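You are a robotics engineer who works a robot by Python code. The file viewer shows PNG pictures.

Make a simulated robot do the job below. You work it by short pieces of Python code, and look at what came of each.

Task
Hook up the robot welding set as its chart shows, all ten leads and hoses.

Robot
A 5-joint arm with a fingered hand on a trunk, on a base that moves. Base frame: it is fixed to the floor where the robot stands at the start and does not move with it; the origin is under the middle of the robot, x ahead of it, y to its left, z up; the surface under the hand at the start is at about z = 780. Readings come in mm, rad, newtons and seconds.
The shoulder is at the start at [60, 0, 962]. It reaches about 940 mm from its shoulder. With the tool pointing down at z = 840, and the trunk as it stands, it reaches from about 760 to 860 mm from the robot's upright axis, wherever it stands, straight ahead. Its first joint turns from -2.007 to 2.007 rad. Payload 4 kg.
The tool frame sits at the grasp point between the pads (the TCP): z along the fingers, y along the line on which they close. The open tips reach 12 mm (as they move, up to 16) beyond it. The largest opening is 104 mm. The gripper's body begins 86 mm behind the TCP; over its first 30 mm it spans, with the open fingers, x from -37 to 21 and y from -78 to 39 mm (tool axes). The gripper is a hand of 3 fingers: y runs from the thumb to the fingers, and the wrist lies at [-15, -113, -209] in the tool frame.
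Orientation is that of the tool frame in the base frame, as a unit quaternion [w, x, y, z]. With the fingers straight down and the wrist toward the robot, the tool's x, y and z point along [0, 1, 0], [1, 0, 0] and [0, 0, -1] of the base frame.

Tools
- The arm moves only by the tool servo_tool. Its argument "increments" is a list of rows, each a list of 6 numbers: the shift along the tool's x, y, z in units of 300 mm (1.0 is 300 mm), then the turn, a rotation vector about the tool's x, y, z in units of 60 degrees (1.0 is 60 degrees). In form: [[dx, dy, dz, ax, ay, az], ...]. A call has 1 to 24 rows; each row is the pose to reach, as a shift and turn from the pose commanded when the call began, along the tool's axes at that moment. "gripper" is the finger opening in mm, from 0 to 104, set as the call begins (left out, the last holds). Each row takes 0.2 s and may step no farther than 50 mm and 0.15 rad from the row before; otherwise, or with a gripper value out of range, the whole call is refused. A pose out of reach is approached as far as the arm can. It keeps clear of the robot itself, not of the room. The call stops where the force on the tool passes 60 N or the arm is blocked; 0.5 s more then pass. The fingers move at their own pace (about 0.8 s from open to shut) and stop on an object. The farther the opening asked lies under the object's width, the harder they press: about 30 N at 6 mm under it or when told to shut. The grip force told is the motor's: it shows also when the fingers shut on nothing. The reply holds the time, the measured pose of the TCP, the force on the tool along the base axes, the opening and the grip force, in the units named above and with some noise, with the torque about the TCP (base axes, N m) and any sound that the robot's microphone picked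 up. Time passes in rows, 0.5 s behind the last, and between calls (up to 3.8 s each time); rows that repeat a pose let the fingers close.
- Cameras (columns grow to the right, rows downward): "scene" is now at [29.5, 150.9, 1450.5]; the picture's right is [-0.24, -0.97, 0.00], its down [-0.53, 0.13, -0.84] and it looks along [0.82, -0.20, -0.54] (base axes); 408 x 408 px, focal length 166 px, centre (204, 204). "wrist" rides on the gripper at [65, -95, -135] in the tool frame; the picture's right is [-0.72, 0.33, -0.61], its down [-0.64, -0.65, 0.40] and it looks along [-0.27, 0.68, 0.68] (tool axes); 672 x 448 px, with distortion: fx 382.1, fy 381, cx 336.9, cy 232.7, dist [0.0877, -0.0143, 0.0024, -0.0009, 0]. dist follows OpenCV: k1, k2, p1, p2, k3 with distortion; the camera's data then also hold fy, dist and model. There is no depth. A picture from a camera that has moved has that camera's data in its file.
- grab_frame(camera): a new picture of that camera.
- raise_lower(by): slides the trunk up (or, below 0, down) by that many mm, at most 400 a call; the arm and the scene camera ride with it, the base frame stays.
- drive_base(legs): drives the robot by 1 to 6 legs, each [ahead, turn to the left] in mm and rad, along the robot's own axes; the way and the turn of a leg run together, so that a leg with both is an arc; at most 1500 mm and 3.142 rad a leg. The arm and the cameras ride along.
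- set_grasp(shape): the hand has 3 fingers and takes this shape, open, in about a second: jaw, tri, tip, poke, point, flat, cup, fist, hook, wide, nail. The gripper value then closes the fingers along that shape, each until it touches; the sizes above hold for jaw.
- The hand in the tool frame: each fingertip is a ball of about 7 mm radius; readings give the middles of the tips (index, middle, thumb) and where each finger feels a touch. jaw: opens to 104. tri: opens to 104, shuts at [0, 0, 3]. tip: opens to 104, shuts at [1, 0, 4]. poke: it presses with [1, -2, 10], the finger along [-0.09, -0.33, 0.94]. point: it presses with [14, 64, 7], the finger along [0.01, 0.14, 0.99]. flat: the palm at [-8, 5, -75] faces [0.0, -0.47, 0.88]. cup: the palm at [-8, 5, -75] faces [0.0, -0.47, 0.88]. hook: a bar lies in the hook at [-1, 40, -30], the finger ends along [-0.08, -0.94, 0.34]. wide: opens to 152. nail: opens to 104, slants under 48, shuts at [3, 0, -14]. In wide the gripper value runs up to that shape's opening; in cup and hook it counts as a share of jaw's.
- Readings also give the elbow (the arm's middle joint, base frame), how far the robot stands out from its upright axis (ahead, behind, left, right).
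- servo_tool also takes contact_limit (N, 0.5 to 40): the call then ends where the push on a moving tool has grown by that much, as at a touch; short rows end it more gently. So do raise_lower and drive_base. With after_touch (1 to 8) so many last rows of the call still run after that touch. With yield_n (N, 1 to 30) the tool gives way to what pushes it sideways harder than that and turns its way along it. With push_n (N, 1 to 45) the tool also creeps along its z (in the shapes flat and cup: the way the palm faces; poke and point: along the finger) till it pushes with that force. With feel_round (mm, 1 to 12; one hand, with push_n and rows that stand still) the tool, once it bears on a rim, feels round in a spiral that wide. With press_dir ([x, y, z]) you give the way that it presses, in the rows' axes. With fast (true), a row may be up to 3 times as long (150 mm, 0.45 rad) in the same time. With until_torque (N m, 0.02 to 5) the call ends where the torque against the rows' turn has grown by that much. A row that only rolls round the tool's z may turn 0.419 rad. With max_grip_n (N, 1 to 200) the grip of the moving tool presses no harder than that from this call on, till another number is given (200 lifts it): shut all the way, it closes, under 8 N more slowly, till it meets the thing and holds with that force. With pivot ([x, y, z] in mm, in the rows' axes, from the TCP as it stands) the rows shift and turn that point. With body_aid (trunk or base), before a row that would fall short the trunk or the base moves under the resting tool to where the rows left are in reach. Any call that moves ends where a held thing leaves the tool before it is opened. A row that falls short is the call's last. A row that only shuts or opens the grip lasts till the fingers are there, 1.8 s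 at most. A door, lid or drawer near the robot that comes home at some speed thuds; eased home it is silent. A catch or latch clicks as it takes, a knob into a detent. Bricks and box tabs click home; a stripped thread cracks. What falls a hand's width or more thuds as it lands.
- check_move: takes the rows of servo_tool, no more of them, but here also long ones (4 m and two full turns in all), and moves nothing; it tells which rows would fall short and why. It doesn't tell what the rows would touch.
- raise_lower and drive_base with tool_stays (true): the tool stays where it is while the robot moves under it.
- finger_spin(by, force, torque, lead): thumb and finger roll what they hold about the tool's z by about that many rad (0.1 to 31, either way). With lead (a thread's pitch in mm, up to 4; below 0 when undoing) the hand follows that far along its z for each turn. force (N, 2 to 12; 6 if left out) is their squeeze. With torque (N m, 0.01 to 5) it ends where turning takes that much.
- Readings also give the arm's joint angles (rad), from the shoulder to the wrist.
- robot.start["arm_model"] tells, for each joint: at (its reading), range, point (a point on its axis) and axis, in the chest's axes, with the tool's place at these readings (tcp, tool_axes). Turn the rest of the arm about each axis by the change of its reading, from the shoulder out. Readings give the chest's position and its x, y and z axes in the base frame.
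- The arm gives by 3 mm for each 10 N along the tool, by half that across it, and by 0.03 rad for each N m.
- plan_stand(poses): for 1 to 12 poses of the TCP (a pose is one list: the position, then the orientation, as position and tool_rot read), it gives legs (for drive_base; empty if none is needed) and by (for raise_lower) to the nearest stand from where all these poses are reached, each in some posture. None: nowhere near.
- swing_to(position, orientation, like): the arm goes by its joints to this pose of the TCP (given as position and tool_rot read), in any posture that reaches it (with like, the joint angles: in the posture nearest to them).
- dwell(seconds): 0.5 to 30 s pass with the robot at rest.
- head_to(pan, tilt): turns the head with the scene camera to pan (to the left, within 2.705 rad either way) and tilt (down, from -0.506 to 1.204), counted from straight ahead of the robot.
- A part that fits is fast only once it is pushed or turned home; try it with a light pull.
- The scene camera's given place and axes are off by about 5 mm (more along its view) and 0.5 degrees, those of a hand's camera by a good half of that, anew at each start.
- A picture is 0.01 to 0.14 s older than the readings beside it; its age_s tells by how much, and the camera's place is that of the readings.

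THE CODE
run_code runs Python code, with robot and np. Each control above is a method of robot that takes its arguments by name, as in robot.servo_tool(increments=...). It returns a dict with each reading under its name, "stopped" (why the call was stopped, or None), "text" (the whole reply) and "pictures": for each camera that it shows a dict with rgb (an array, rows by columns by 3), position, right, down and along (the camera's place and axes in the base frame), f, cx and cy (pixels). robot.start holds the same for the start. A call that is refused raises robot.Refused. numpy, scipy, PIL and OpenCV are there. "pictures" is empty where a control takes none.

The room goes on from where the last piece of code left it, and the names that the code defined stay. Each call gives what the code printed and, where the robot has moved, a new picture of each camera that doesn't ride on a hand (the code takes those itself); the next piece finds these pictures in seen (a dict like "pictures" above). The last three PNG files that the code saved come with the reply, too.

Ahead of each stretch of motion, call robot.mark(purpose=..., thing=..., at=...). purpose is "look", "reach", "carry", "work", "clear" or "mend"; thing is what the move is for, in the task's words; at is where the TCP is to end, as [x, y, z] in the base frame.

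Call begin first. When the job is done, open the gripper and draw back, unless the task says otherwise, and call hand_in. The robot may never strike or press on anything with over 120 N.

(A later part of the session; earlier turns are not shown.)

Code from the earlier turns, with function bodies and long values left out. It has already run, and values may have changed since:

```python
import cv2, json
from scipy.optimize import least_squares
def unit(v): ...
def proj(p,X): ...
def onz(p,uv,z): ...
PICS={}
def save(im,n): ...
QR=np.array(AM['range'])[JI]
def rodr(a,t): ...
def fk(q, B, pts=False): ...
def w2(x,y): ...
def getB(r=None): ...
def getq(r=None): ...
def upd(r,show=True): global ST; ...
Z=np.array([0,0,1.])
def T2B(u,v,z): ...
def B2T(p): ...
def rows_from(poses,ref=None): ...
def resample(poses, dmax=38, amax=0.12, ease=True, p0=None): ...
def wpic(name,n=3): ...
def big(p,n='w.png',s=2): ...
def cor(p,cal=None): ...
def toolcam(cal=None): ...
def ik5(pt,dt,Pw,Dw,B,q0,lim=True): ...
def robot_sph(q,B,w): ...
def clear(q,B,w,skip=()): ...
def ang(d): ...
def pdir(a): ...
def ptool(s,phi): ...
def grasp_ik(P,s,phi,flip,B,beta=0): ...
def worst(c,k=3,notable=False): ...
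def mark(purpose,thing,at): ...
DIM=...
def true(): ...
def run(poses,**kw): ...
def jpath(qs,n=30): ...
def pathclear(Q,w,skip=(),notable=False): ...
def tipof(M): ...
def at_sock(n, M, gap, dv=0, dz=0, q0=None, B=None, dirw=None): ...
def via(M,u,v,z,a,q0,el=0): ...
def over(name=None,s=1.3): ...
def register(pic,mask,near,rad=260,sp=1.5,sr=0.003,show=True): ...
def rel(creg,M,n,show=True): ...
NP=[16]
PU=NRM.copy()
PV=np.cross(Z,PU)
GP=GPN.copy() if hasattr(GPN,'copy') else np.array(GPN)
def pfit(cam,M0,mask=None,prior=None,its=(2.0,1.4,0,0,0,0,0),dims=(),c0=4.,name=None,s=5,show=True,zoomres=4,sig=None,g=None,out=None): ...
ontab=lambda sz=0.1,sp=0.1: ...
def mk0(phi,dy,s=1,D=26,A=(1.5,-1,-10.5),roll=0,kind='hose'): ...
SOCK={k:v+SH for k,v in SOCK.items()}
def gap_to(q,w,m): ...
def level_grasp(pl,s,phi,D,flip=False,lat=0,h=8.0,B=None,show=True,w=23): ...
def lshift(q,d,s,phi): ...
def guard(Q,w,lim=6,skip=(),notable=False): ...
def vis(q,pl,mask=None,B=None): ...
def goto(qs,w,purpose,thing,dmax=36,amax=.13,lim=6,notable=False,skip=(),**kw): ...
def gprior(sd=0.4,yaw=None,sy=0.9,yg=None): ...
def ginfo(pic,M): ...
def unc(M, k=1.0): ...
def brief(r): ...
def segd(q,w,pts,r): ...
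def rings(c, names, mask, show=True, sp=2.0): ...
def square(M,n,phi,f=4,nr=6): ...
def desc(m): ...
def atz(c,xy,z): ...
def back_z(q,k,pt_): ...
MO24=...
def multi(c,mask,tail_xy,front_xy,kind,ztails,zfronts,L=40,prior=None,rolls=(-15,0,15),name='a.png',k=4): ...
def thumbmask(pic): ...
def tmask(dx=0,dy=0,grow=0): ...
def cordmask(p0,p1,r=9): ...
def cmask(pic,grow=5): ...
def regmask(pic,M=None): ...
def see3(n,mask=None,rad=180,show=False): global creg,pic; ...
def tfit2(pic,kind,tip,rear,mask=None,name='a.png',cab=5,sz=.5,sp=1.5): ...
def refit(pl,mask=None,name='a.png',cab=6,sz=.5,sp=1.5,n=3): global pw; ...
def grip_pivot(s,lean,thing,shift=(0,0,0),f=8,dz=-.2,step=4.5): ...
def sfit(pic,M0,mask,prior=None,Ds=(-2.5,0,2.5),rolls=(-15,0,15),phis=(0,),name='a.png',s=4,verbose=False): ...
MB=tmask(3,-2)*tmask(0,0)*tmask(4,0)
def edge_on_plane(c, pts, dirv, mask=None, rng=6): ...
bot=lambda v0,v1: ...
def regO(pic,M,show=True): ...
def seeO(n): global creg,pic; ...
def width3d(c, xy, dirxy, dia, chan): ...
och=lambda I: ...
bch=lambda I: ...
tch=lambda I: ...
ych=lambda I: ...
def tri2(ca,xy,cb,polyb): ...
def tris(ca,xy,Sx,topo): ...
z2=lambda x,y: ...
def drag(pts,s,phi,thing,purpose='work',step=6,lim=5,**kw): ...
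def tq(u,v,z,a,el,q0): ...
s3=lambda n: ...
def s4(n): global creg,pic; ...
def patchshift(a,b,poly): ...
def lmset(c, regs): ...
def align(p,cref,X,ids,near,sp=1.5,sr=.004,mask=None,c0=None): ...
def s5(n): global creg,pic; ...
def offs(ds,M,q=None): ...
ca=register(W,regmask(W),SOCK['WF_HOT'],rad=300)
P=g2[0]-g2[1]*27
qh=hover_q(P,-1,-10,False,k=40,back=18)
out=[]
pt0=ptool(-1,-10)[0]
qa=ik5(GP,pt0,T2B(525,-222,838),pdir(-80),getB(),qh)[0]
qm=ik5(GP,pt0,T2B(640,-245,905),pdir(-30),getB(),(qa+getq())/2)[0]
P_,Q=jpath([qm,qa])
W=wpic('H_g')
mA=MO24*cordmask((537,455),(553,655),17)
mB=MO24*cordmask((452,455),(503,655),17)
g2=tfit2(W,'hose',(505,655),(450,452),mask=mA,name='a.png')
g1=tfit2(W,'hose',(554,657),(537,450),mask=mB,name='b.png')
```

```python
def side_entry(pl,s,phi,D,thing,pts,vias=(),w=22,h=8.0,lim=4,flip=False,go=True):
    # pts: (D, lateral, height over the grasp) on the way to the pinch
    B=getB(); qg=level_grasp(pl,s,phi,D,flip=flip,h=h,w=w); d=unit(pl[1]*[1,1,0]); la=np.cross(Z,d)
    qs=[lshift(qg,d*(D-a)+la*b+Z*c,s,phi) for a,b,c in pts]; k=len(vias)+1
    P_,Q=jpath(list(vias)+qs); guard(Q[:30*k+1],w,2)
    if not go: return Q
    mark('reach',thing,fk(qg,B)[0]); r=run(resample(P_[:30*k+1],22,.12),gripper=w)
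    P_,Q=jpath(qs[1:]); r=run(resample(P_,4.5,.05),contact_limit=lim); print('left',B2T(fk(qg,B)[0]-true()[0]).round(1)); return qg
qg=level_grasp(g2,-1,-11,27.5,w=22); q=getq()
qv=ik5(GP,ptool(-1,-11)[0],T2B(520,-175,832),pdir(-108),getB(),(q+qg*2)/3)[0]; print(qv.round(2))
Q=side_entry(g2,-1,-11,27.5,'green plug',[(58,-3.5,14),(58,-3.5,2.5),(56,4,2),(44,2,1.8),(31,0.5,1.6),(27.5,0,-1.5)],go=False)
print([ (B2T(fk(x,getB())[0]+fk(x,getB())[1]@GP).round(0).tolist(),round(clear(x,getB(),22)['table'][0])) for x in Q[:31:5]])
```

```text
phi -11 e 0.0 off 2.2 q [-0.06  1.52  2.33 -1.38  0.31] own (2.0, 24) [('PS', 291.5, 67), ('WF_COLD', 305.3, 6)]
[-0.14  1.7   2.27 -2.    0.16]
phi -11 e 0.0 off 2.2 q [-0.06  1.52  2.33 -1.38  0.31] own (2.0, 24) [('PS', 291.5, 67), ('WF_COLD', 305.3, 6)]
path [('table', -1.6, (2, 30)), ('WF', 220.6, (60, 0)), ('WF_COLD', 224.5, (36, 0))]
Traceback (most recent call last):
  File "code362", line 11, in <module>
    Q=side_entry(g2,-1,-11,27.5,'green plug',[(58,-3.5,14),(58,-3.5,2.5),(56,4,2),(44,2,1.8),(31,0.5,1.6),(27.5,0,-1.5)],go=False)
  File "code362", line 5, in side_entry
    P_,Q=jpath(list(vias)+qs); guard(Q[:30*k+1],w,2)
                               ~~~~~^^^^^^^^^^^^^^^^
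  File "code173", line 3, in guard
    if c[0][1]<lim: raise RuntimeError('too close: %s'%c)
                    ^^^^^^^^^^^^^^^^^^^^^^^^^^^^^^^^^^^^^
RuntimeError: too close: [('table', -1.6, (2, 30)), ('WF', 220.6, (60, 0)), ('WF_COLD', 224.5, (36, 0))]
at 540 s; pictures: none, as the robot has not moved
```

```python
def mixq(qa,qb,f,lift=0,P=None,shift=(0,0,0)):
    # between two postures: pitch and roll blended, the pinch point on the straight line (plus lift) or at P
    B=getB(); G=lambda q:fk(q,B)[0]+fk(q,B)[1]@GP; q0=qa+(qb-qa)*f; T=G(qa)+(G(qb)-G(qa))*f+Z*lift+T2B(*shift) if P is None else T2B(*P); S_=q0[1:4].sum()
    o=least_squares(lambda x:G(np.r_[x,S_-x[1]-x[2],q0[4]])-T,q0[:3],bounds=(QR[:3,0]+.005,QR[:3,1]-.005)); x=o.x
    if np.linalg.norm(o.fun)>1: print('mix err',np.linalg.norm(o.fun).round(1))
    return np.r_[x,S_-x[1]-x[2],q0[4]]
pts=[(58,-3.5,14),(58,-3.5,2.5),(56,4,2),(44,2,1.8),(31,0.5,1.6),(27.5,0,-1.5)]
q1=lshift(qg,g2[1]*(27.5-58)+Z*14,-1,-11); vs=[mixq(q,q1,.35,10),mixq(q,q1,.75,14)]
Q=side_entry(g2,-1,-11,27.5,'green plug',pts,vias=vs,go=False)
print([ (B2T(fk(x,getB())[0]+fk(x,getB())[1]@GP).round(0).tolist(),round(clear(x,getB(),22)['table'][0])) for x in Q[:91:10]])
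```

```text
phi -11 e 0.0 off 2.2 q [-0.06  1.52  2.33 -1.38  0.31] own (2.0, 24) [('PS', 291.5, 67), ('WF_COLD', 305.3, 6)]
path [('table', 29.0, (2, 0)), ('WF', 220.6, (60, 0)), ('WF_COLD', 224.5, (36, 0))]
[([525.0, -224.0, 837.0], 29), ([523.0, -220.0, 838.0], 31), ([521.0, -216.0, 838.0], 32), ([519.0, -212.0, 838.0], 33), ([518.0, -207.0, 837.0], 33), ([517.0, -204.0, 836.0], 34), ([517.0, -200.0, 835.0], 34), ([518.0, -197.0, 834.0], 35), ([516.0, -193.0, 833.0], 35), ([512.0, -188.0, 831.0], 34)]
at 540 s; pictures: none, as the robot has not moved
```

```python
def side_entry(pl,s,phi,D,thing,pts,vias=(),w=22,h=8.0,lim=4,flip=False,go=True):
    B=getB(); qg=level_grasp(pl,s,phi,D,flip=flip,h=h,w=w); d=unit(pl[1]*[1,1,0]); la=np.cross(Z,d)
    qs=[lshift(qg,d*(D-a)+la*b+Z*c,s,phi) for a,b,c in pts]
    P_,Q=jpath(list(vias)+qs[:1]); guard(Q,w,2)
    if not go: return Q
    mark('reach',thing,fk(qg,B)[0]); r=run(resample(P_,22,.12),gripper=w)
    P_,Q=jpath(qs[1:]); r=run(resample(P_,4.5,.05),contact_limit=lim); print('left',B2T(fk(qg,B)[0]-true()[0]).round(1)); return qg
qg=side_entry(g2,-1,-11,27.5,'green plug',pts,vias=vs)
W=wpic('H_g2'); big(W)
```

```text
phi -11 e 0.0 off 2.2 q [-0.06  1.52  2.33 -1.38  0.31] own (2.0, 24) [('PS', 291.5, 67), ('WF_COLD', 305.3, 6)]
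path [('table', 14.2, (0, 90)), ('WF', 220.6, (60, 0)), ('WF_COLD', 224.5, (36, 0))]
t 542.4 stop None T [ 500.2 -149.2  787.4] F [-0.1  0.1  0.8] w 22.4 ff 0.1 q [-0.17  1.47  2.36 -1.36  0.31]
t 545.5 stop stopped in row 13: the force on the tool changed by as much  T [ 493.  -176.4  775.8] F [-0.5 -0.1  2.8] w 20.9 ff 0.0 q [-0.06  1.52  2.34 -1.39  0.31]
left [-3.9 -0.5 -3.7]
at 546 s; pictures: scene, w.png
```

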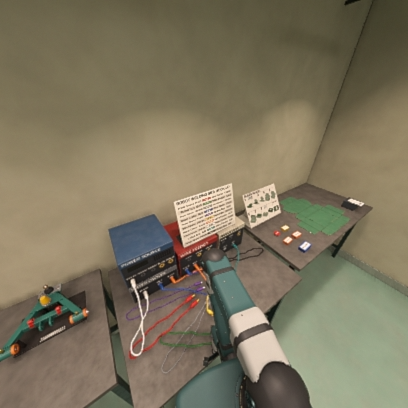

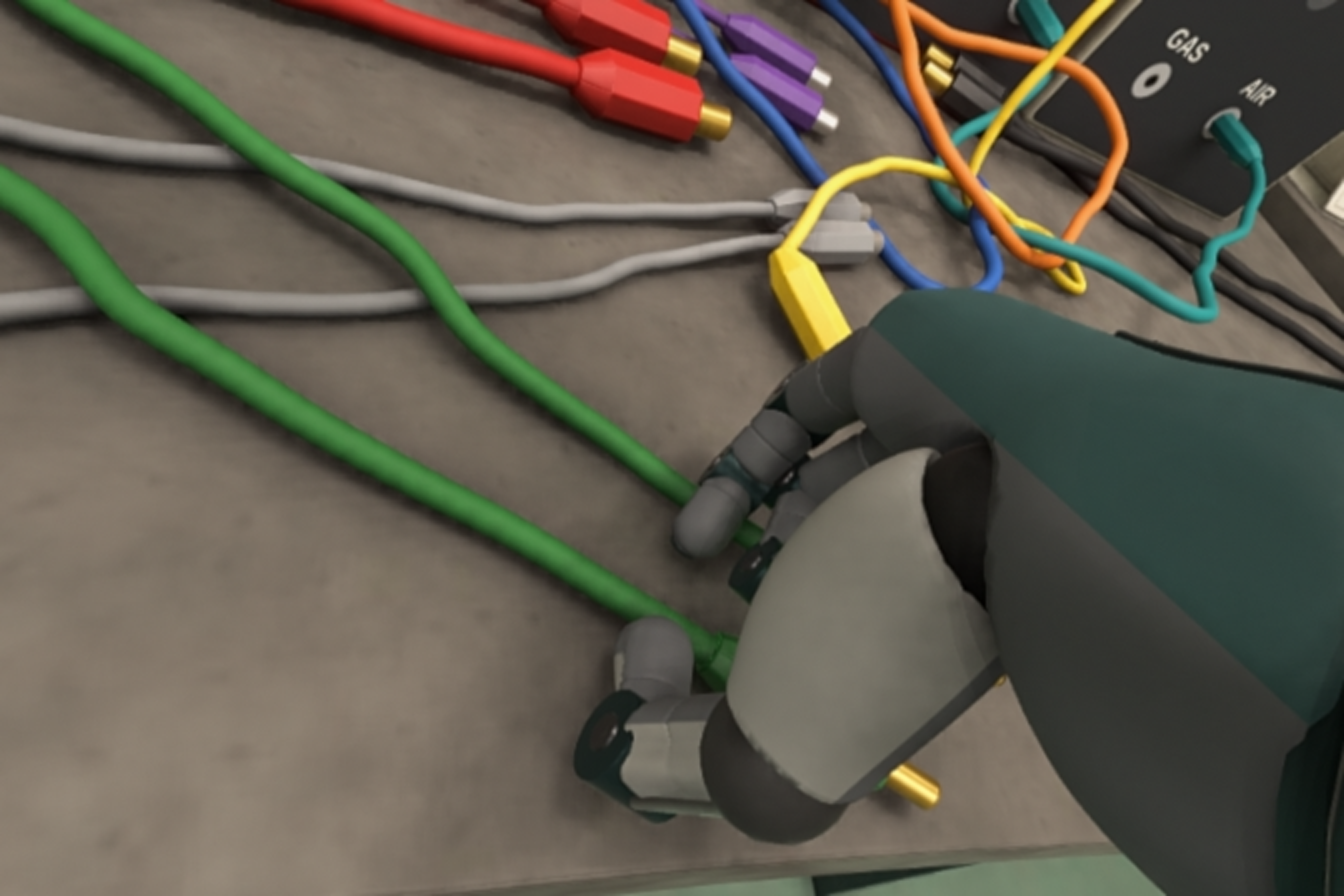

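```python
c=cor(W); print([atz(c,xy,787.5) for xy in [(708,650),(936,797),(885,773),(1000,680),(750,535),(680,490)]],[atz(c,xy,780) for xy in [(500,885),(800,862),(1100,842)]])
m=MO24*cordmask((700,645),(560,565),8); a,b=onz(c,[w2(936,797)],787.5)[0],onz(c,[w2(708,650)],787.5)[0]; d=unit(a-b); res=[]
for ro in (-15,0,15):
    x=(a-d*15.5,d,rodr(d,np.radians(ro))@Z,DIM['hose']); x,cost=pfit(c,x,m,prior=ontab(.5,1.5),its=(2,1.4,1,0,0,0),show=False,name='a.png',s=4); res.append((cost,x)); print(round(cost,2),desc(x))
g2=min(res,key=lambda x:x[0])[1]
Sx=robot_sph(getq(),getB(),21); T=B2T(Sx[:,:3])
for i in (0,2,6,14,18,19,24,26): print(i,T[i].round(0),Sx[i,3])
save(cv2.resize(seen['scene']['rgb'][300:380,170:260],None,fx=9,fy=9,interpolation=cv2.INTER_CUBIC),'s.png')
```

```text
[(np.float64(479.0), np.float64(-183.0), np.float64(788.0)), (np.float64(448.0), np.float64(-240.0), np.float64(788.0)), (np.float64(453.0), np.float64(-226.0), np.float64(788.0)), (np.float64(477.0), np.float64(-276.0), np.float64(788.0)), (np.float64(511.0), np.float64(-201.0), np.float64(788.0)), (np.float64(521.0), np.float64(-182.0), np.float64(788.0))] [(np.float64(439.0), np.float64(-139.0), np.float64(780.0)), (np.float64(438.0), np.float64(-203.0), np.float64(780.0)), (np.float64(438.0), np.float64(-301.0), np.float64(780.0))]
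0.5 mid [ 467.2 -209.   787.2] ang -118.7 pitch 0.0 tip [ 450. -240.  787.] tail [ 480. -186.  787.]
0.52 mid [ 466.1 -208.1  787.3] ang -119.7 pitch 0.3 tip [ 448. -239.  787.] tail [ 479. -186.  787.]
0.49 mid [ 466.5 -209.   787.3] ang -121.4 pitch 0.1 tip [ 448. -239.  787.] tail [ 480. -187.  787.]
0 [ 508. -186.  790.] 7.5
2 [ 519. -191.  798.] 8.5
6 [ 525. -196.  818.] 10.0
14 [ 485. -192.  809.] 8.5
18 [ 508. -205.  806.] 9.5
19 [ 508. -205.  806.] 10.0
24 [ 477. -170.  791.] 8.0
26 [ 464. -165.  797.] 9.333333333333332
at 546 s; pictures: a.png, s.png
```

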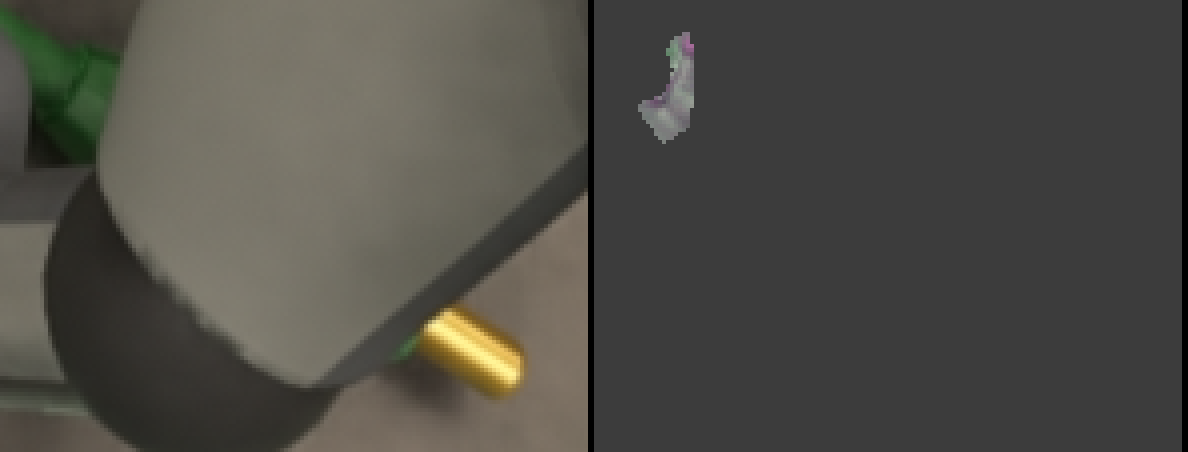

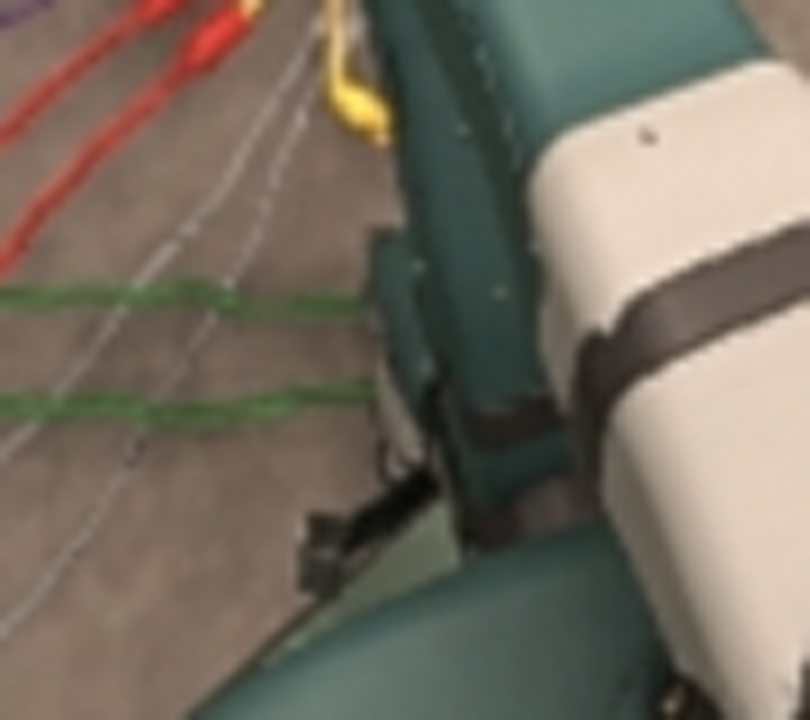

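```python
a,b=onz(c,[w2(936,797)],787.3)[0],T2B(479.7,-186.3,787.3); d=unit(a-b); g2=(b+d*47,d,Z,DIM['hose']); print(desc(g2))
d1=pdir(-115); g1=(T2B(477,-276,787.3)-d1*15.5,d1,Z,DIM['hose'])
qg=level_grasp(g2,-1,-9,27.5,w=22); print(gap_to(qg,22,g1))
q=getq(); qs=[lshift(q,Z*9,-1,-11),lshift(qg,Z*13-d*4,-1,-9),lshift(qg,Z*4,-1,-9),lshift(qg,-Z*1.8,-1,-9)]
mark('mend','green plug',fk(qg,getB())[0]); P_,Q=jpath(qs[:2]); r=run(resample(P_,10,.06,ease=False))
P_,Q=jpath(qs[2:]); r=run(resample(P_,4,.05),contact_limit=3.5); print('left',B2T(fk(qg,getB())[0]-true()[0]).round(1))
W=wpic('H_g3'); big(W)
```

```text
mid [ 466.  -209.6  787.3] ang -120.4 pitch 0.0 tip [ 448. -240.  787.] tail [ 479. -187.  787.]
phi -9 e 0.0 off -3.7 q [ 0.06  1.54  2.35 -1.41  0.26] own (2.1, 24) [('PS', 307.6, 67), ('WF_COLD', 321.6, 6)]
(-3.5, 2)
t 547.6 stop None T [ 474.7 -199.6  785.8] F [-0.5  0.1  0.3] w 22.5 ff 0.1 q [ 0.04  1.5   2.38 -1.39  0.26]
t 548.8 stop stopped in row 3: the force on the tool changed by as much a T [ 473.7 -201.3  784.1] F [-0.1  0.2  1.6] w 21.7 ff 0.1 q [ 0.05  1.5   2.38 -1.4   0.26]
    touch: [[-1.1, 34.8, -12.4], -, -]
left [ -2.8  -1.8 -11.4]
at 549 s; pictures: scene, w.png
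```

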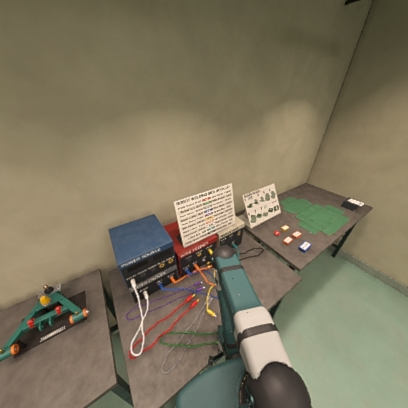

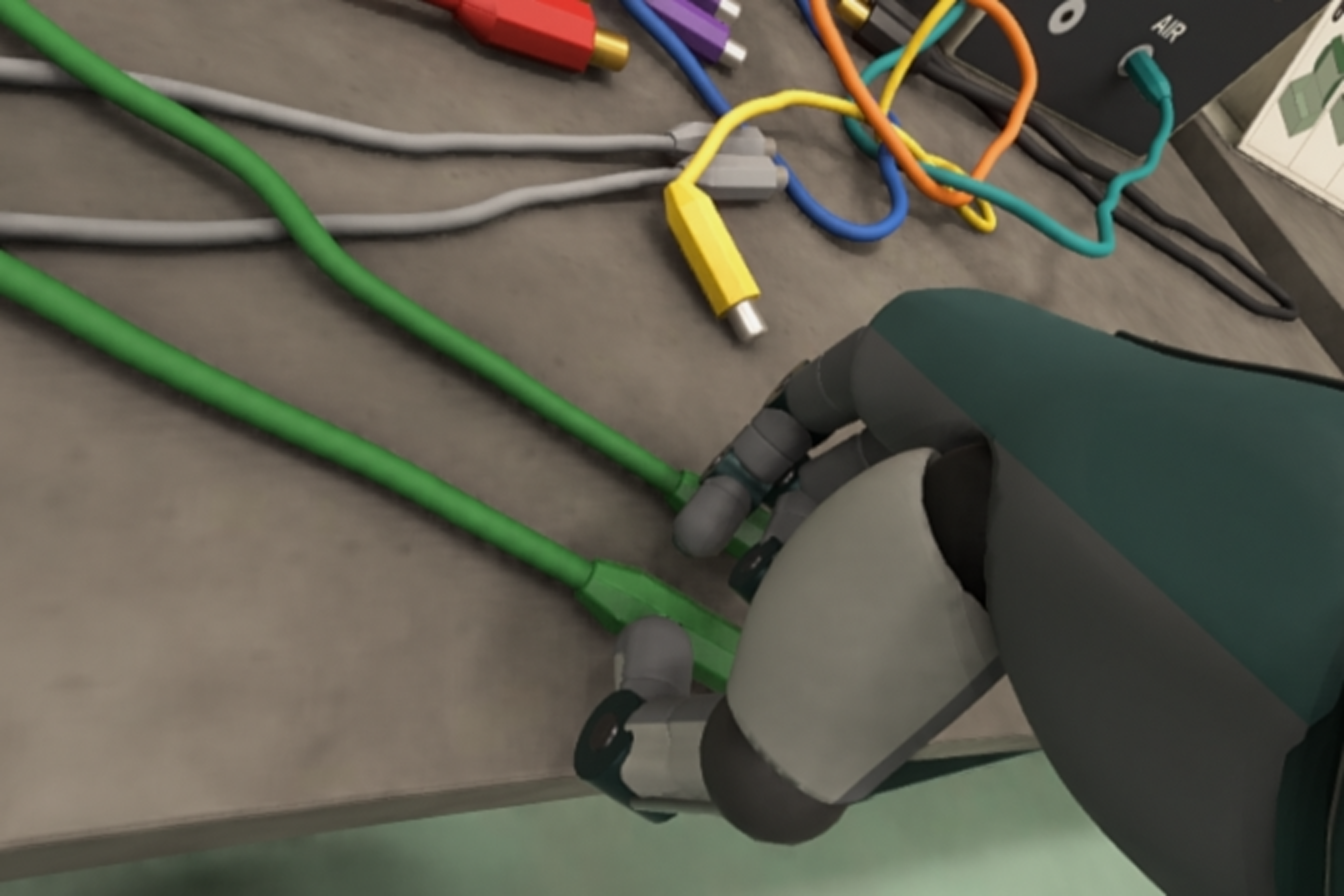

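```python
c=cor(W); print([atz(c,xy,787.5) for xy in [(588,575),(682,487),(755,530)]])
m2,cost=pfit(c,g2,MO24*cordmask((585,573),(450,505),8),prior=ontab(.5,1.5),its=(2,1.4,1,0,0,0),show=False,name='a.png',s=4); print(cost,desc(m2))
tl=onz(c,[w2(682,487)],787.3)[0]; d1=unit(T2B(477,-275,787.3)-tl); print(np.linalg.norm(T2B(477,-275,787.3)-tl)); g1=(tl+d1*47,d1,Z,DIM['hose']); print(desc(g1))
g2=m2
for nm,a,b in (('g2',g2,g1),('g1',g1,g2)):
  for ph in (-9,0,8):
    for w_ in (17,22):
      for D in (27,32):
        qx=level_grasp(a,-1,ph,D,w=w_,show=False); print(nm,ph,w_,D,round((grasp_ik(a[0]-a[1]*D,-1,ph,False,getB())[2]-ang(a[1])+180)%360-180,1),gap_to(qx,w_,a),gap_to(qx,w_,b))
```

```text
[(np.float64(481.0), np.float64(-185.0), np.float64(788.0)), (np.float64(507.0), np.float64(-216.0), np.float64(788.0)), (np.float64(496.0), np.float64(-237.0), np.float64(788.0))]
0.28668204612255277 mid [ 467.4 -207.8  787.3] ang -118.5 pitch -0.1 tip [ 450. -239.  787.] tail [ 480. -185.  787.]
66.6928966782198
mid [ 495.1 -239.7  787.3] ang -117.2 pitch 0.0 tip [ 479. -271.  787.] tail [ 507. -217.  787.]
g2 -9 17 27 -5.2 (-0.4, 24) (-1.5, 2)
g2 -9 17 32 -4.1 (-0.5, 24) (0.0, 2)
g2 -9 22 27 -5.2 (2.1, 24) (-3.4, 2)
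g2 -9 22 32 -4.1 (2.0, 24) (-1.9, 2)
g2 0 17 27 8.0 (-0.6, 24) (0.9, 2)
g2 0 17 32 9.1 (-0.7, 24) (3.5, 2)
g2 0 22 27 8.0 (1.9, 24) (-0.9, 2)
g2 0 22 32 9.1 (1.8, 24) (2.2, 2)
g2 8 17 27 20.0 (-1.4, 24) (5.4, 2)
g2 8 17 32 21.1 (-1.5, 24) (7.2, 19)
g2 8 22 27 20.0 (1.0, 24) (4.3, 2)
g2 8 22 32 21.1 (0.9, 24) (7.2, 19)
g1 -9 17 27 -10.4 (-0.6, 24) (-5.9, 27)
g1 -9 17 32 -9.4 (-0.6, 24) (-5.9, 27)
g1 -9 22 27 -10.4 (1.8, 24) (-6.7, 27)
g1 -9 22 32 -9.4 (1.9, 24) (-6.6, 27)
g1 0 17 27 2.6 (-0.5, 24) (-5.5, 27)
g1 0 17 32 3.6 (-0.4, 24) (-5.4, 27)
g1 0 22 27 2.6 (2.0, 24) (-6.3, 27)
g1 0 22 32 3.6 (2.1, 24) (-6.2, 27)
g1 8 17 27 14.4 (-0.9, 24) (-4.9, 27)
g1 8 17 32 15.4 (-0.9, 24) (-5.0, 27)
g1 8 22 27 14.4 (1.5, 24) (-5.8, 27)
g1 8 22 32 15.4 (1.5, 24) (-5.9, 27)
at 549 s; pictures: a.png
```

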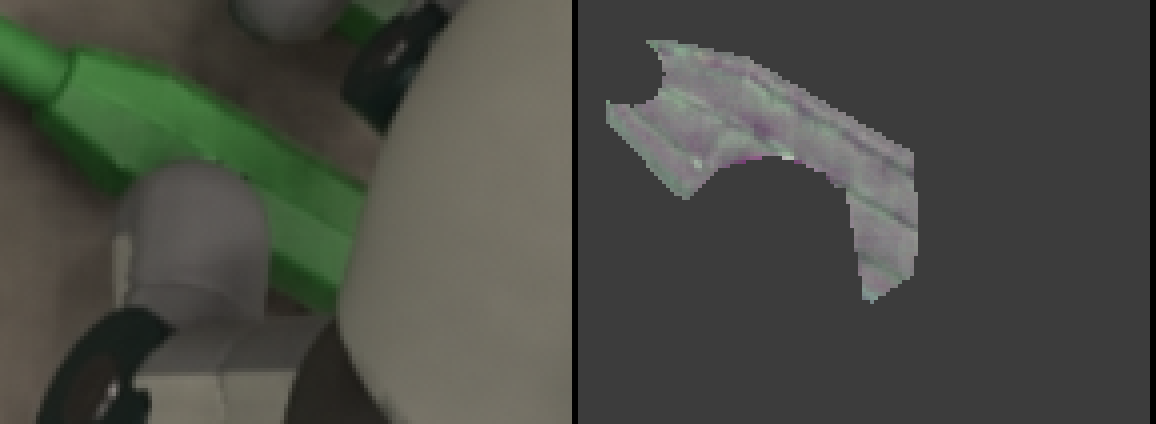

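```python
qg=level_grasp(g2,-1,4,29.5,w=20,h=8.5); print(gap_to(qg,20,g1))
qs=[lshift(qg,Z*14,-1,4),lshift(qg,Z*5,-1,4),lshift(qg,-Z*1.6,-1,4)]
mark('reach','green plug',fk(qg,getB())[0]); P_,Q=jpath(qs[:1]); r=run(resample(P_,10,.09),gripper=20)
P_,Q=jpath(qs[1:]); r=run(resample(P_,4,.05),contact_limit=4); print('left',B2T(fk(qg,getB())[0]-true()[0]).round(1))
W=wpic('H_g4'); big(W)
```

```text
phi 4 e 0.0 off 14.6 q [ 0.    1.5   2.36 -1.36 -0.12] own (0.6, 24) [('PS', 302.5, 67), ('WF_COLD', 315.7, 6)]
(3.8, 2)
t 550.9 stop None T [ 471.2 -200.7  789.6] F [ 0.4 -0.2 -0.2] w 19.7 ff 0.1 q [ 0.    1.46  2.4  -1.37 -0.11]
t 552.8 stop stopped in row 6: the force on the tool changed by as much a T [ 471.2 -202.2  773.2] F [-0.6  0.6  1.4] w 20.0 ff 0.1 q [ 0.01  1.51  2.35 -1.37 -0.12]
    touch: [[6.4, 13.3, -7.6], -, -]
left [ 0.7 -0.4  0.6]
at 553 s; pictures: scene, w.png
```

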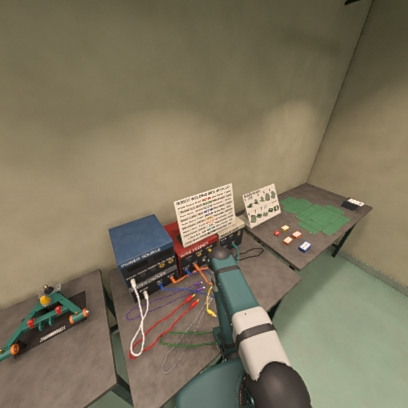

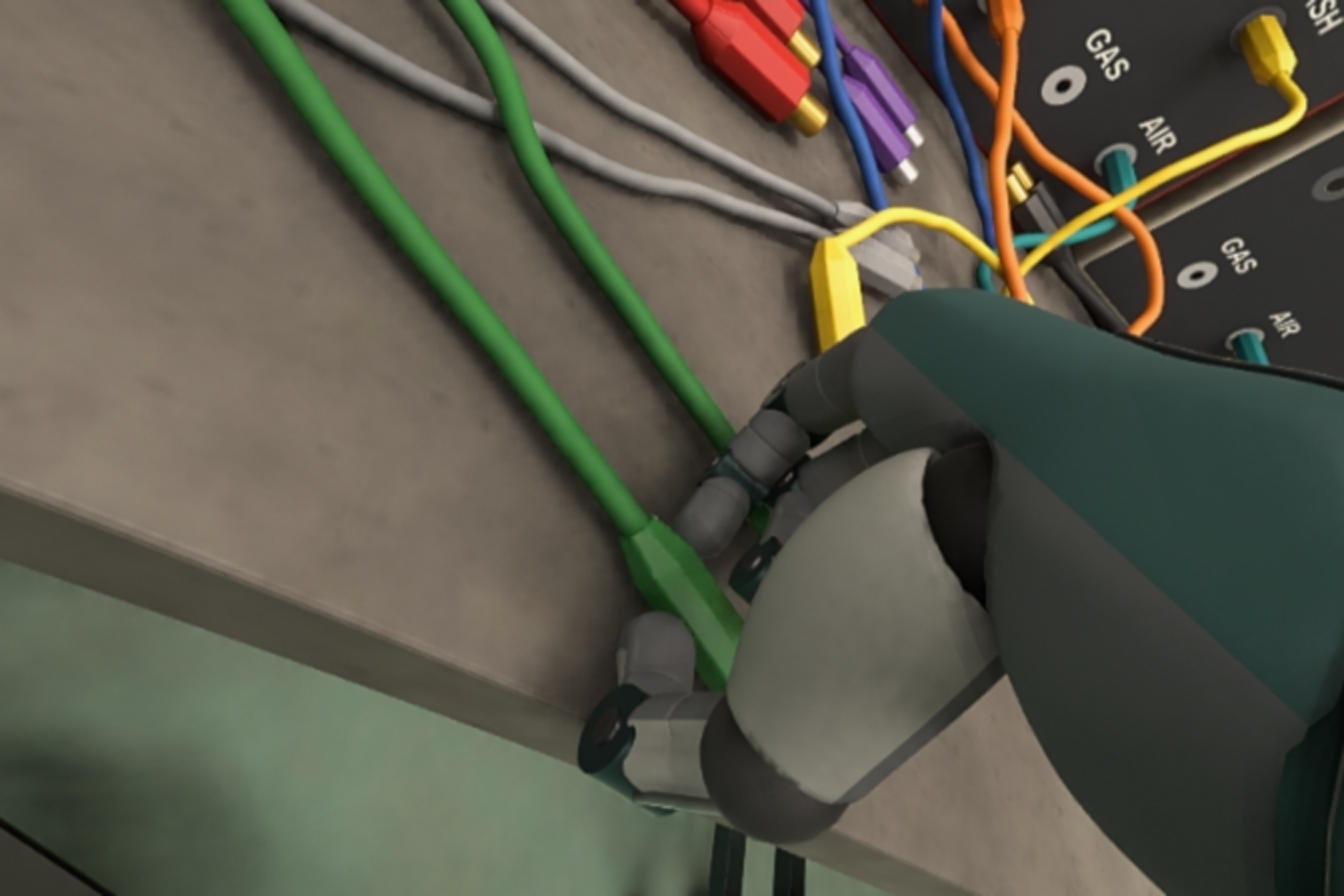

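```python
grip_pivot(-1,30,'green plug',shift=T2B(3,4,0))
NP[0]+=1; pw=wpic('G%d'%NP[0],4); big(pw)
```

```text
t 554.4 stop None T [ 471.4 -202.2  773.2] F [0.2 0.4 1.6] w 10.6 ff 7.6 q [ 0.01  1.5   2.35 -1.37 -0.12]
    touch: [[3.8, 7.9, -13.4], -, [2.5, -8.6, -15.5]]
t 556.2 stop None T [ 478.  -202.3  777.3] F [0.6 1.4 3.4] w 11.0 ff 8.1 q [-0.09  1.6   2.33 -1.59 -0.77]
    touch: [[4.8, 6.5, -13.0], -, [3.0, -7.8, -14.7]]
t 556.9 stop None T [ 478.2 -202.4  777. ] F [-1.3  1.1  2.7] w 10.0 ff 30.5 q [-0.09  1.6   2.33 -1.59 -0.77]
    touch: [[4.4, 8.0, -13.9], -, [1.5, -7.9, -15.6]]
at 557 s; pictures: scene, w.png
```

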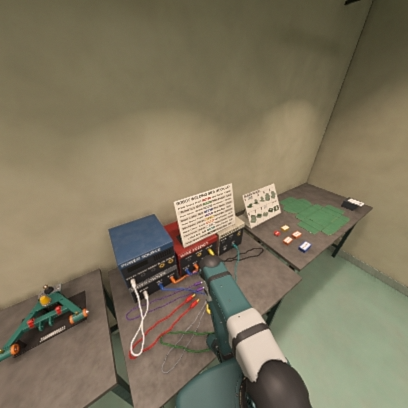

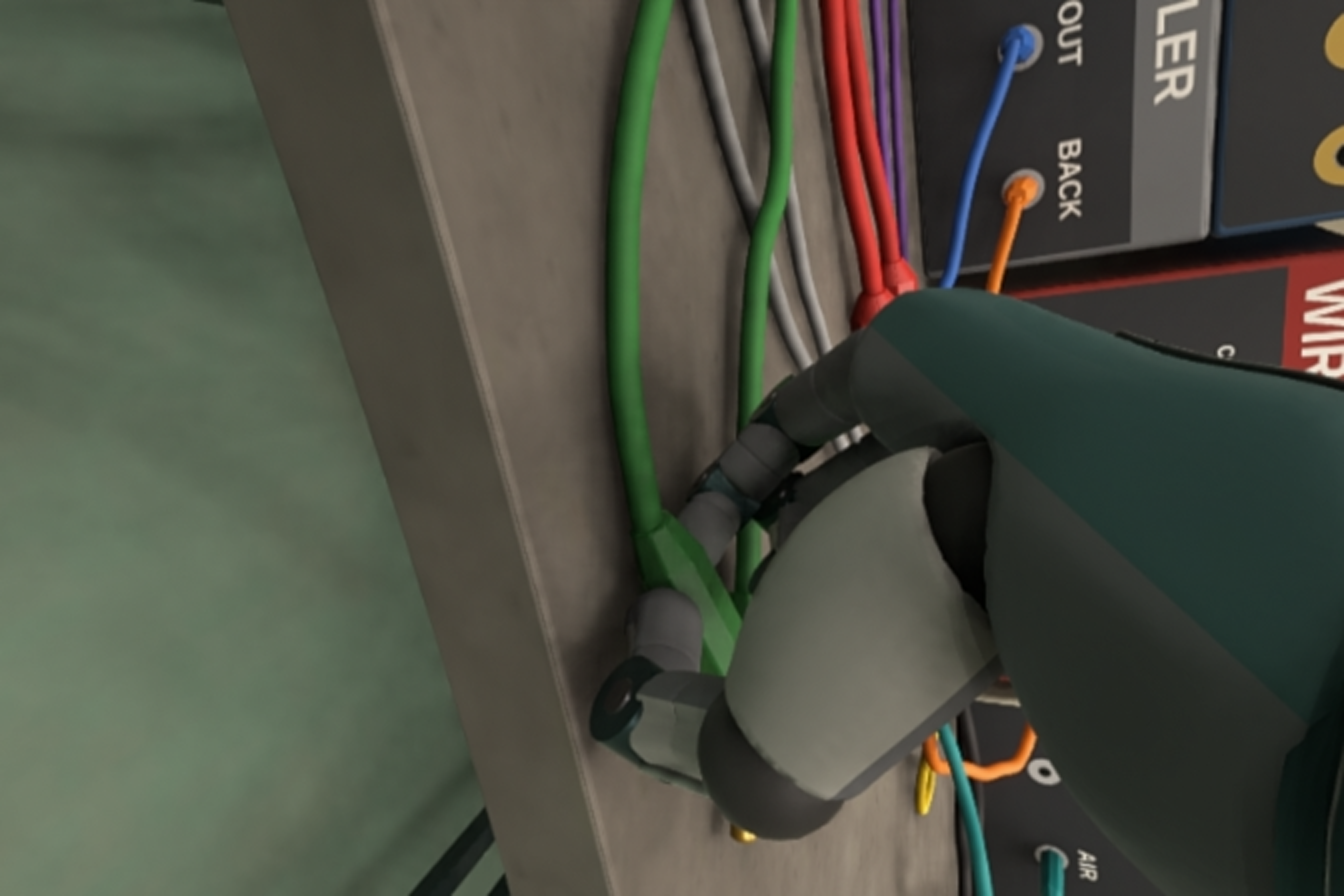

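```python
mk_=MB*cordmask((650,515),(625,350),8)*cordmask((750,520),(745,610),8)
M=sfit(pw,mk0(24,0,-1,28.5,A=(2.7,-1,-15),kind='hose'),mk_,prior=gprior(sd=.2,sy=.4),phis=(-4,4)); print(proj(toolcam(),np.array([tipof(M)]))*2)
n='WF_GAS'; qe=at_sock(n,M,8)[0]; qh=at_sock(n,M,-15.5)[0]
cr=register(pw,regmask(pw,M),SOCK['WF_HOT'],rad=400)
print(worst(clear(qh,getB(),10),3))
cg=register(PICS['H_g4'],regmask(PICS['H_g4']),SOCK[n],rad=400)
ya=[(175,895),(190,860),(215,760),(238,630),(232,570),(210,535)]
for xy in [(1298,100),(1240,142),(1170,175),(1100,212),(1050,248),(1025,270)]: print('y',xy,tri2(cg,xy,ca,ya),width3d(cg,xy,(.88,-.47),5.5,ych))
for xy in [(1040,148),(1090,187),(1140,228),(1155,280)]: print('o1',xy,tri2(cg,xy,ca,[(560,680),(520,703),(450,733),(400,748),(340,790),(280,835),(210,885),(150,930),(50,1000)]))
for xy in [(1110,225),(1070,240),(1030,240),(985,270)]: print('t2',xy,tri2(cg,xy,ca,[(150,465),(200,478),(230,495),(270,540),(281,610),(262,680),(240,750),(220,850)]))
```

```text
[(np.float64(0.2), [-34.8, -1.1, 2.7]), (np.float64(0.2), [-34.8, -1.1, 2.7]), (np.float64(0.2), [-34.8, -1.2, 2.6]), (np.float64(0.2), [-34.7, -1.1, 2.6])]
   cost 0.2   A [  2.3  -1.  -15.4] D 25.8 phi 25.9 yaw -1.2 tip [-34.8  -1.1   2.6]
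[[745.852 700.067]]
reg [-0.4 -0.3  0.8] [-0.12  0.26 -0.08] sd [0.3 0.1 0. ] 8134 2.3
[('WF_HOT', 0.5, 23), ('WF', 11.2, 19), ('WF_CRASH', 26.3, 32)]
reg [-1.3  0.6 -0.2] [ 0.04  0.05 -0.05] sd [0.6 0.2 0.1] 5774 5.6
y (1298, 100) (array([ 753., -378.,  916.]), np.float64(0.0)) (array([262.,  -6., 908.]), np.float64(18.6))
y (1240, 142) (array([ 769., -395.,  894.]), np.float64(0.0)) (array([ 566., -238.,  903.]), np.float64(12.8))
y (1170, 175) (array([ 764., -388.,  868.]), np.float64(0.0)) (array([ 611., -270.,  885.]), np.float64(9.7))
y (1100, 212) (array([ 732., -362.,  843.]), np.float64(0.0)) (array([ 498., -182.,  889.]), np.float64(18.9))
y (1050, 248) (array([ 736., -370.,  817.]), np.float64(0.0)) (array([ 631., -288.,  845.]), np.float64(7.9))
y (1025, 270) (array([ 801., -426.,  782.]), np.float64(0.0)) (array([ 575., -246.,  853.]), np.float64(10.0))
o1 (1040, 148) (array([ 824., -372.,  821.]), np.float64(0.1))
o1 (1090, 187) (array([ 819., -409.,  830.]), np.float64(0.3))
o1 (1140, 228) (array([ 814., -449.,  838.]), np.float64(0.3))
o1 (1155, 280) (array([ 816., -493.,  828.]), np.float64(9.4))
t2 (1110, 225) (array([ 703., -349.,  849.]), np.float64(0.1))
t2 (1070, 240) (array([ 712., -353.,  832.]), np.float64(0.0))
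t2 (1030, 240) (array([ 781., -393.,  800.]), np.float64(0.0))
t2 (985, 270) (array([ 798., -408.,  766.]), np.float64(0.1))
at 557 s; pictures: a.png
```

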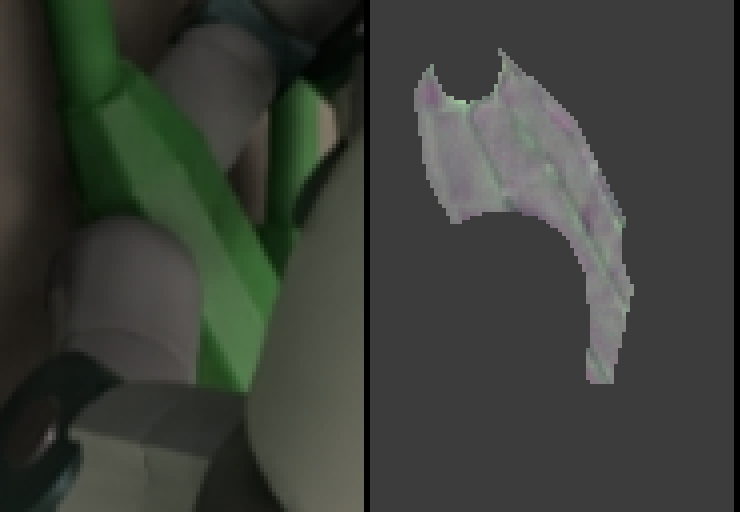

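```python
CORDS={'yarch':([(834,-421,917),(800,-408,910),(769,-395,894),(750,-378,860),(735,-368,820)],3),
 'hot':([(834,-310,836),(814,-312,833),(775,-314,826),(748,-315,815),(724,-329,812),(712,-347,800)],3.5),
 'o1':([(845,-270,808),(830,-340,812),(824,-372,821),(819,-409,830),(814,-449,838)],3.5),
 'yfree':([(712,-347,815),(698,-310,835),(675,-279,835),(645,-253,820),(620,-237,795)],3),
 'teal2':([(834,-446,836),(790,-402,803),(735,-358,800)],3.5)}
def cordgap(Q,w,step=3):
    out={}
    for k,(pts,r) in CORDS.items():
        v=[(segd(x,w,pts,r),i*step) for i,x in enumerate(Q[::step])]; out[k]=min(v)
    return out
def plan(M,n,vias,gap=8,lift=25,w=10):
    qe,e=at_sock(n,M,gap); B=getB(); q=getq(); qs=[]
    if lift: qs=offs([(0,0,lift)],M); q=qs[0]
    for v in vias:
        q=v if isinstance(v,np.ndarray) else via(M,*v[:4],q,*v[4:]); qs.append(q)
    qs.append(at_sock(n,M,gap,q0=q)[0]); P_,Q=jpath(qs); print('q',Q.min(0).round(2),Q.max(0).round(2),pathclear(Q[20:],w)); print(len(Q),cordgap(Q,w)); return qs,P_,Q
print(ang(fk(getq(),getB())[1]@M[1]),B2T(fk(getq(),getB())[0]+fk(getq(),getB())[1]@tipof(M)))
qs,P_,Q=plan(M,n,[(560,-262,880,-55),(690,-300,905,-22),(800,-340,895,-4),(858,-372,872,0),(869,-380,848,0)])
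print([B2T(p+R@tipof(M)).round(0).tolist() for p,R in P_[::15]]); print([x.round(2).tolist() for x in qs])
```

```text
-70.05519226995139 [ 487.672 -234.098  791.813]
q [-0.09  0.93  1.19 -1.6  -2.23] [ 0.02  1.6   2.42  0.2  -0.77] [('WF_HOT', 4.7, (22, 190)), ('WF_CRASH', 24.8, (27, 172)), ('table', 31.9, (2, 190))]
211 {'yarch': ((13.4, 27), 183), 'hot': ((4.9, 22), 210), 'o1': ((-9.2, 2), 210), 'yfree': ((48.8, 2), 144), 'teal2': ((36.5, 24), 210)}
[[489.0, -233.0, 792.0], [499.0, -236.0, 824.0], [537.0, -248.0, 846.0], [563.0, -257.0, 865.0], [569.0, -262.0, 878.0], [557.0, -262.0, 879.0], [577.0, -268.0, 880.0], [628.0, -283.0, 889.0], [686.0, -299.0, 904.0], [736.0, -315.0, 908.0], [782.0, -332.0, 899.0], [819.0, -350.0, 891.0], [848.0, -366.0, 879.0], [865.0, -377.0, 859.0], [873.0, -380.0, 836.0]]
[[-0.09, 1.53, 2.41, -1.6, -0.77], [-0.07, 1.0, 2.42, -0.75, -1.1], [-0.05, 0.93, 2.08, -0.22, -1.75], [-0.01, 1.08, 1.67, 0.03, -2.12], [0.01, 1.24, 1.36, 0.16, -2.22], [0.02, 1.33, 1.24, 0.19, -2.23], [0.01, 1.38, 1.19, 0.2, -2.23]]
at 557 s; pictures: none, as the robot has not moved
```

```python
q0=offs([(0,0,25)],M)[0]; qb=qs[2]; v1=mixq(q0,qb,.33,18); v2=mixq(q0,qb,.66,16)
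qs,P_,Q=plan(M,n,[v1,v2,qb,(800,-340,895,-4),(858,-372,872,0),(869,-380,848,0)])
print([B2T(p+R@tipof(M)).round(0).tolist() for p,R in P_[::15]])
P_,Q=jpath(qs[:-2]); guard(Q[20:],10,4); mark('carry','green plug',fk(at_sock(n,M,-15.5)[0],getB())[0]); Pr=resample(P_,30,.125); print(len(Pr)); r=run(Pr)
NP[0]+=1; pic=wpic('V%d'%NP[0],4); big(pic); S=over()
```

```text
q [-0.09  0.93  1.19 -1.6  -2.23] [ 0.02  1.6   2.44  0.2  -0.77] [('WF_HOT', 4.7, (22, 220)), ('WF_CRASH', 24.8, (27, 200)), ('table', 31.9, (2, 220))]
241 {'yarch': ((13.4, 27), 210), 'hot': ((4.9, 22), 240), 'o1': ((-9.2, 2), 240), 'yfree': ((48.1, 2), 165), 'teal2': ((36.5, 24), 240)}
[[489.0, -233.0, 792.0], [494.0, -235.0, 821.0], [523.0, -245.0, 842.0], [545.0, -254.0, 858.0], [558.0, -259.0, 870.0], [580.0, -267.0, 881.0], [608.0, -275.0, 891.0], [627.0, -281.0, 894.0], [646.0, -287.0, 895.0], [673.0, -295.0, 901.0], [712.0, -307.0, 908.0], [757.0, -322.0, 904.0], [797.0, -339.0, 896.0], [829.0, -354.0, 888.0], [853.0, -369.0, 876.0], [866.0, -378.0, 857.0], [873.0, -380.0, 836.0]]
path [('WF_CRASH', 26.8, (27, 160)), ('WF_HOT', 27.2, (19, 160)), ('table', 40.9, (0, 0))]
19
t 561.3 stop None T [ 822.6 -381.8  862.9] F [ 0.1  1.4 -1.1] w 9.4 ff 29.6 q [ 0.01  1.24  1.37  0.16 -2.22]
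    touch: [[4.1, 6.6, -14.6], -, [3.2, -9.0, -14.5]]
at 562 s; pictures: scene, w.png, o2.png
```

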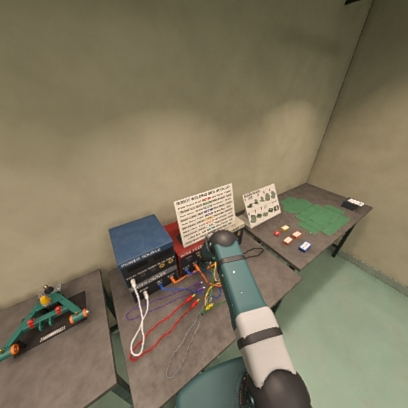

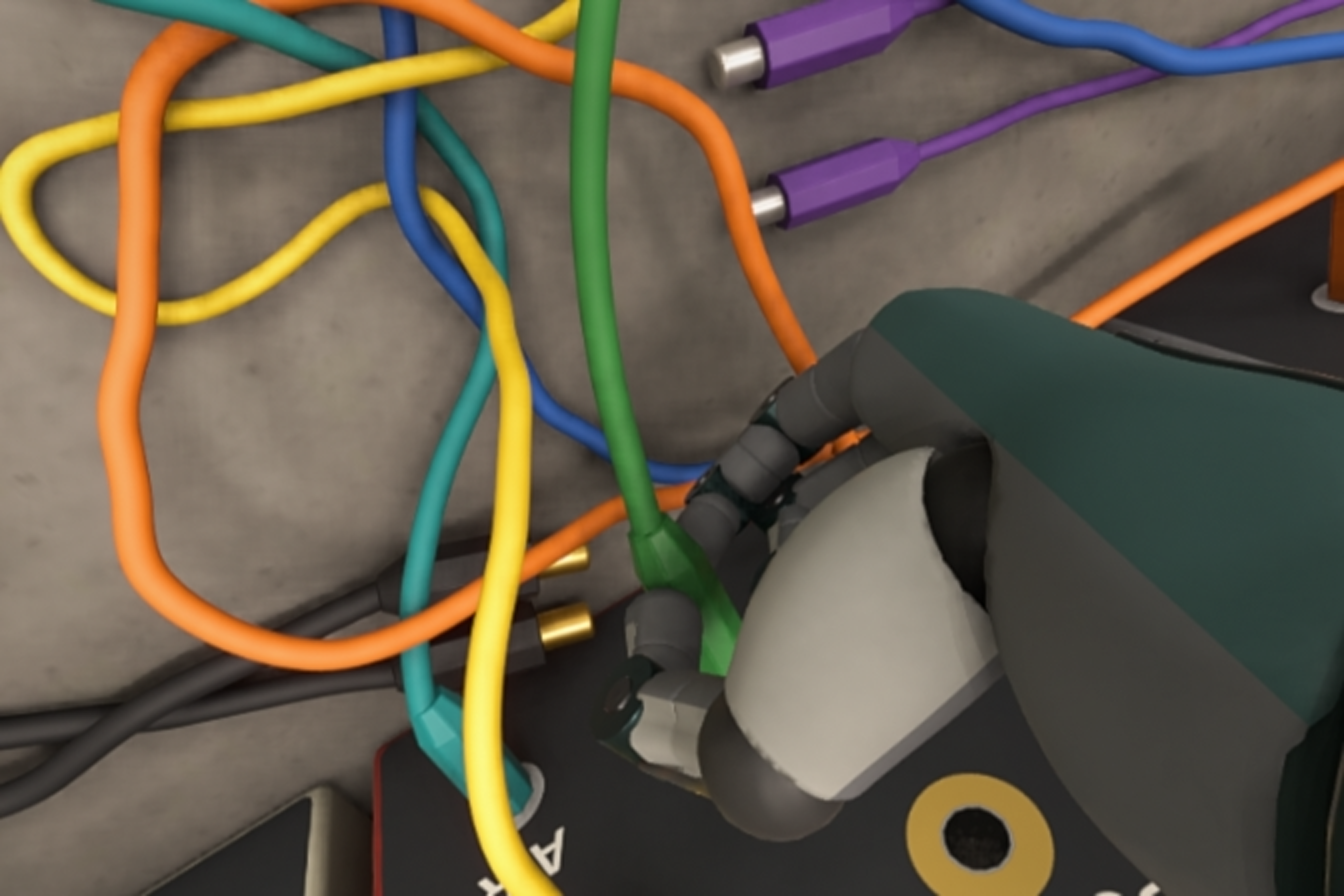

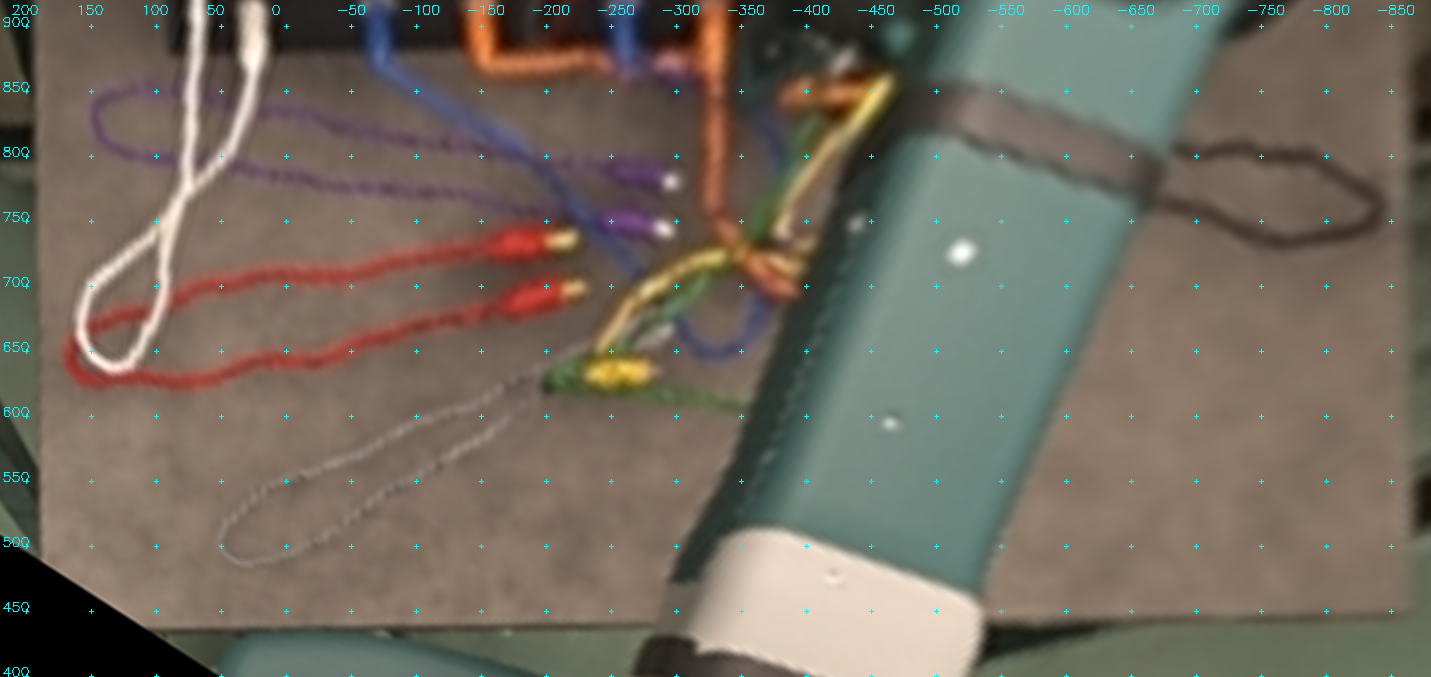

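```python
MT_=MB*cordmask((648,525),(615,420),8)*cordmask((660,495),(700,490),8)
M=sfit(pic,M,MT_,prior=gprior(sd=.2,sy=.4))
creg=register(pic,regmask(pic,M),SOCK[n],rad=200); p,R,e=rel(creg,M,n)
cr=rings(cor(pic),['WF_POWER','WF_AIR','WC_BACK'],regmask(pic,M),sp=3); _=rel(cr,M,n)
d=R@M[1]; dw=np.degrees([d@PV,d[2]]); print(unc(M))
def approach(M,e,dw,pts,**kw):
    # pts: tip places (depth,left,up) relative to the socket; the direction is squared on the way
    B=getB(); q=getq(); p0,R0=fk(q,B); pt=tipof(M); t0=p0+R0@pt; d0=R0@M[1]; d1=unit(d0-PV*np.radians(dw[0])-Z*np.radians(dw[1])); out=[(p0,R0)]; pts=np.vstack([e,pts])
    from scipy.interpolate import PchipInterpolator
    s=np.r_[0,np.cumsum(np.linalg.norm(np.diff(pts,axis=0),axis=1))]; f=PchipInterpolator(s,pts)
    for x in np.linspace(0,1,25)[1:]:
        dl=f(x*s[-1])-e; q,er=ik5(pt,M[1],t0+PU*dl[0]+PV*dl[1]+Z*dl[2],unit(d0+(d1-d0)*min(1,x*1.5)),B,q); out.append(fk(q,B))
    step=kw.pop('step',6); r=upd(robot.servo_tool(increments=rows_from(resample(out,step,.06),(p0,R0)),**kw),False); brief(r); return r
REF=[pic,M]
approach(M,e,dw,[(-12,-1,18),(-6,0,4),(-4.5,0,0)],step=8)
```

```text
[(np.float64(0.31), [-36.1, -1.1, 2.7]), (np.float64(0.31), [-36.2, -1.1, 2.7]), (np.float64(0.31), [-36.1, -1.2, 2.7]), (np.float64(0.31), [-36.1, -1.1, 2.7])]
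   cost 0.31   A [  2.5  -1.  -15.1] D 27.0 phi 24.9 yaw -1.2 tip [-36.1  -1.1   2.7]
reg [ 3.5 -1.   0.8] [-0.18  0.02 -0.05] sd [0.2 0.1 0.2] 1171 3.2
   tip(depth,left,up) [-22.2   8.2  37. ] dir [0.2 0.6]
   ring WF_POWER [ 1.3 -1.4  2.2] 0.18 1.1
   ring WF_AIR [ 1.8 -0.6  2.2] -0.24 4.2
   shift [ 2.64 -1.06  1.46] sd [0.82 0.33 0.58]
   tip(depth,left,up) [-23.1   8.   37.7] dir [0.3 0.6]
[ 0.012  0.027 -0.919]
t 563.6 stop None T [ 839.9 -389.6  825.4] F [-0.8 -0.2 -0.2] w 9.4 ff 29.9 q [ 0.02  1.38  1.18  0.22 -2.22]
    touch: [[4.1, 6.6, -14.5], -, [2.0, -7.5, -14.9]]
at 564 s; pictures: scene, a.png
```

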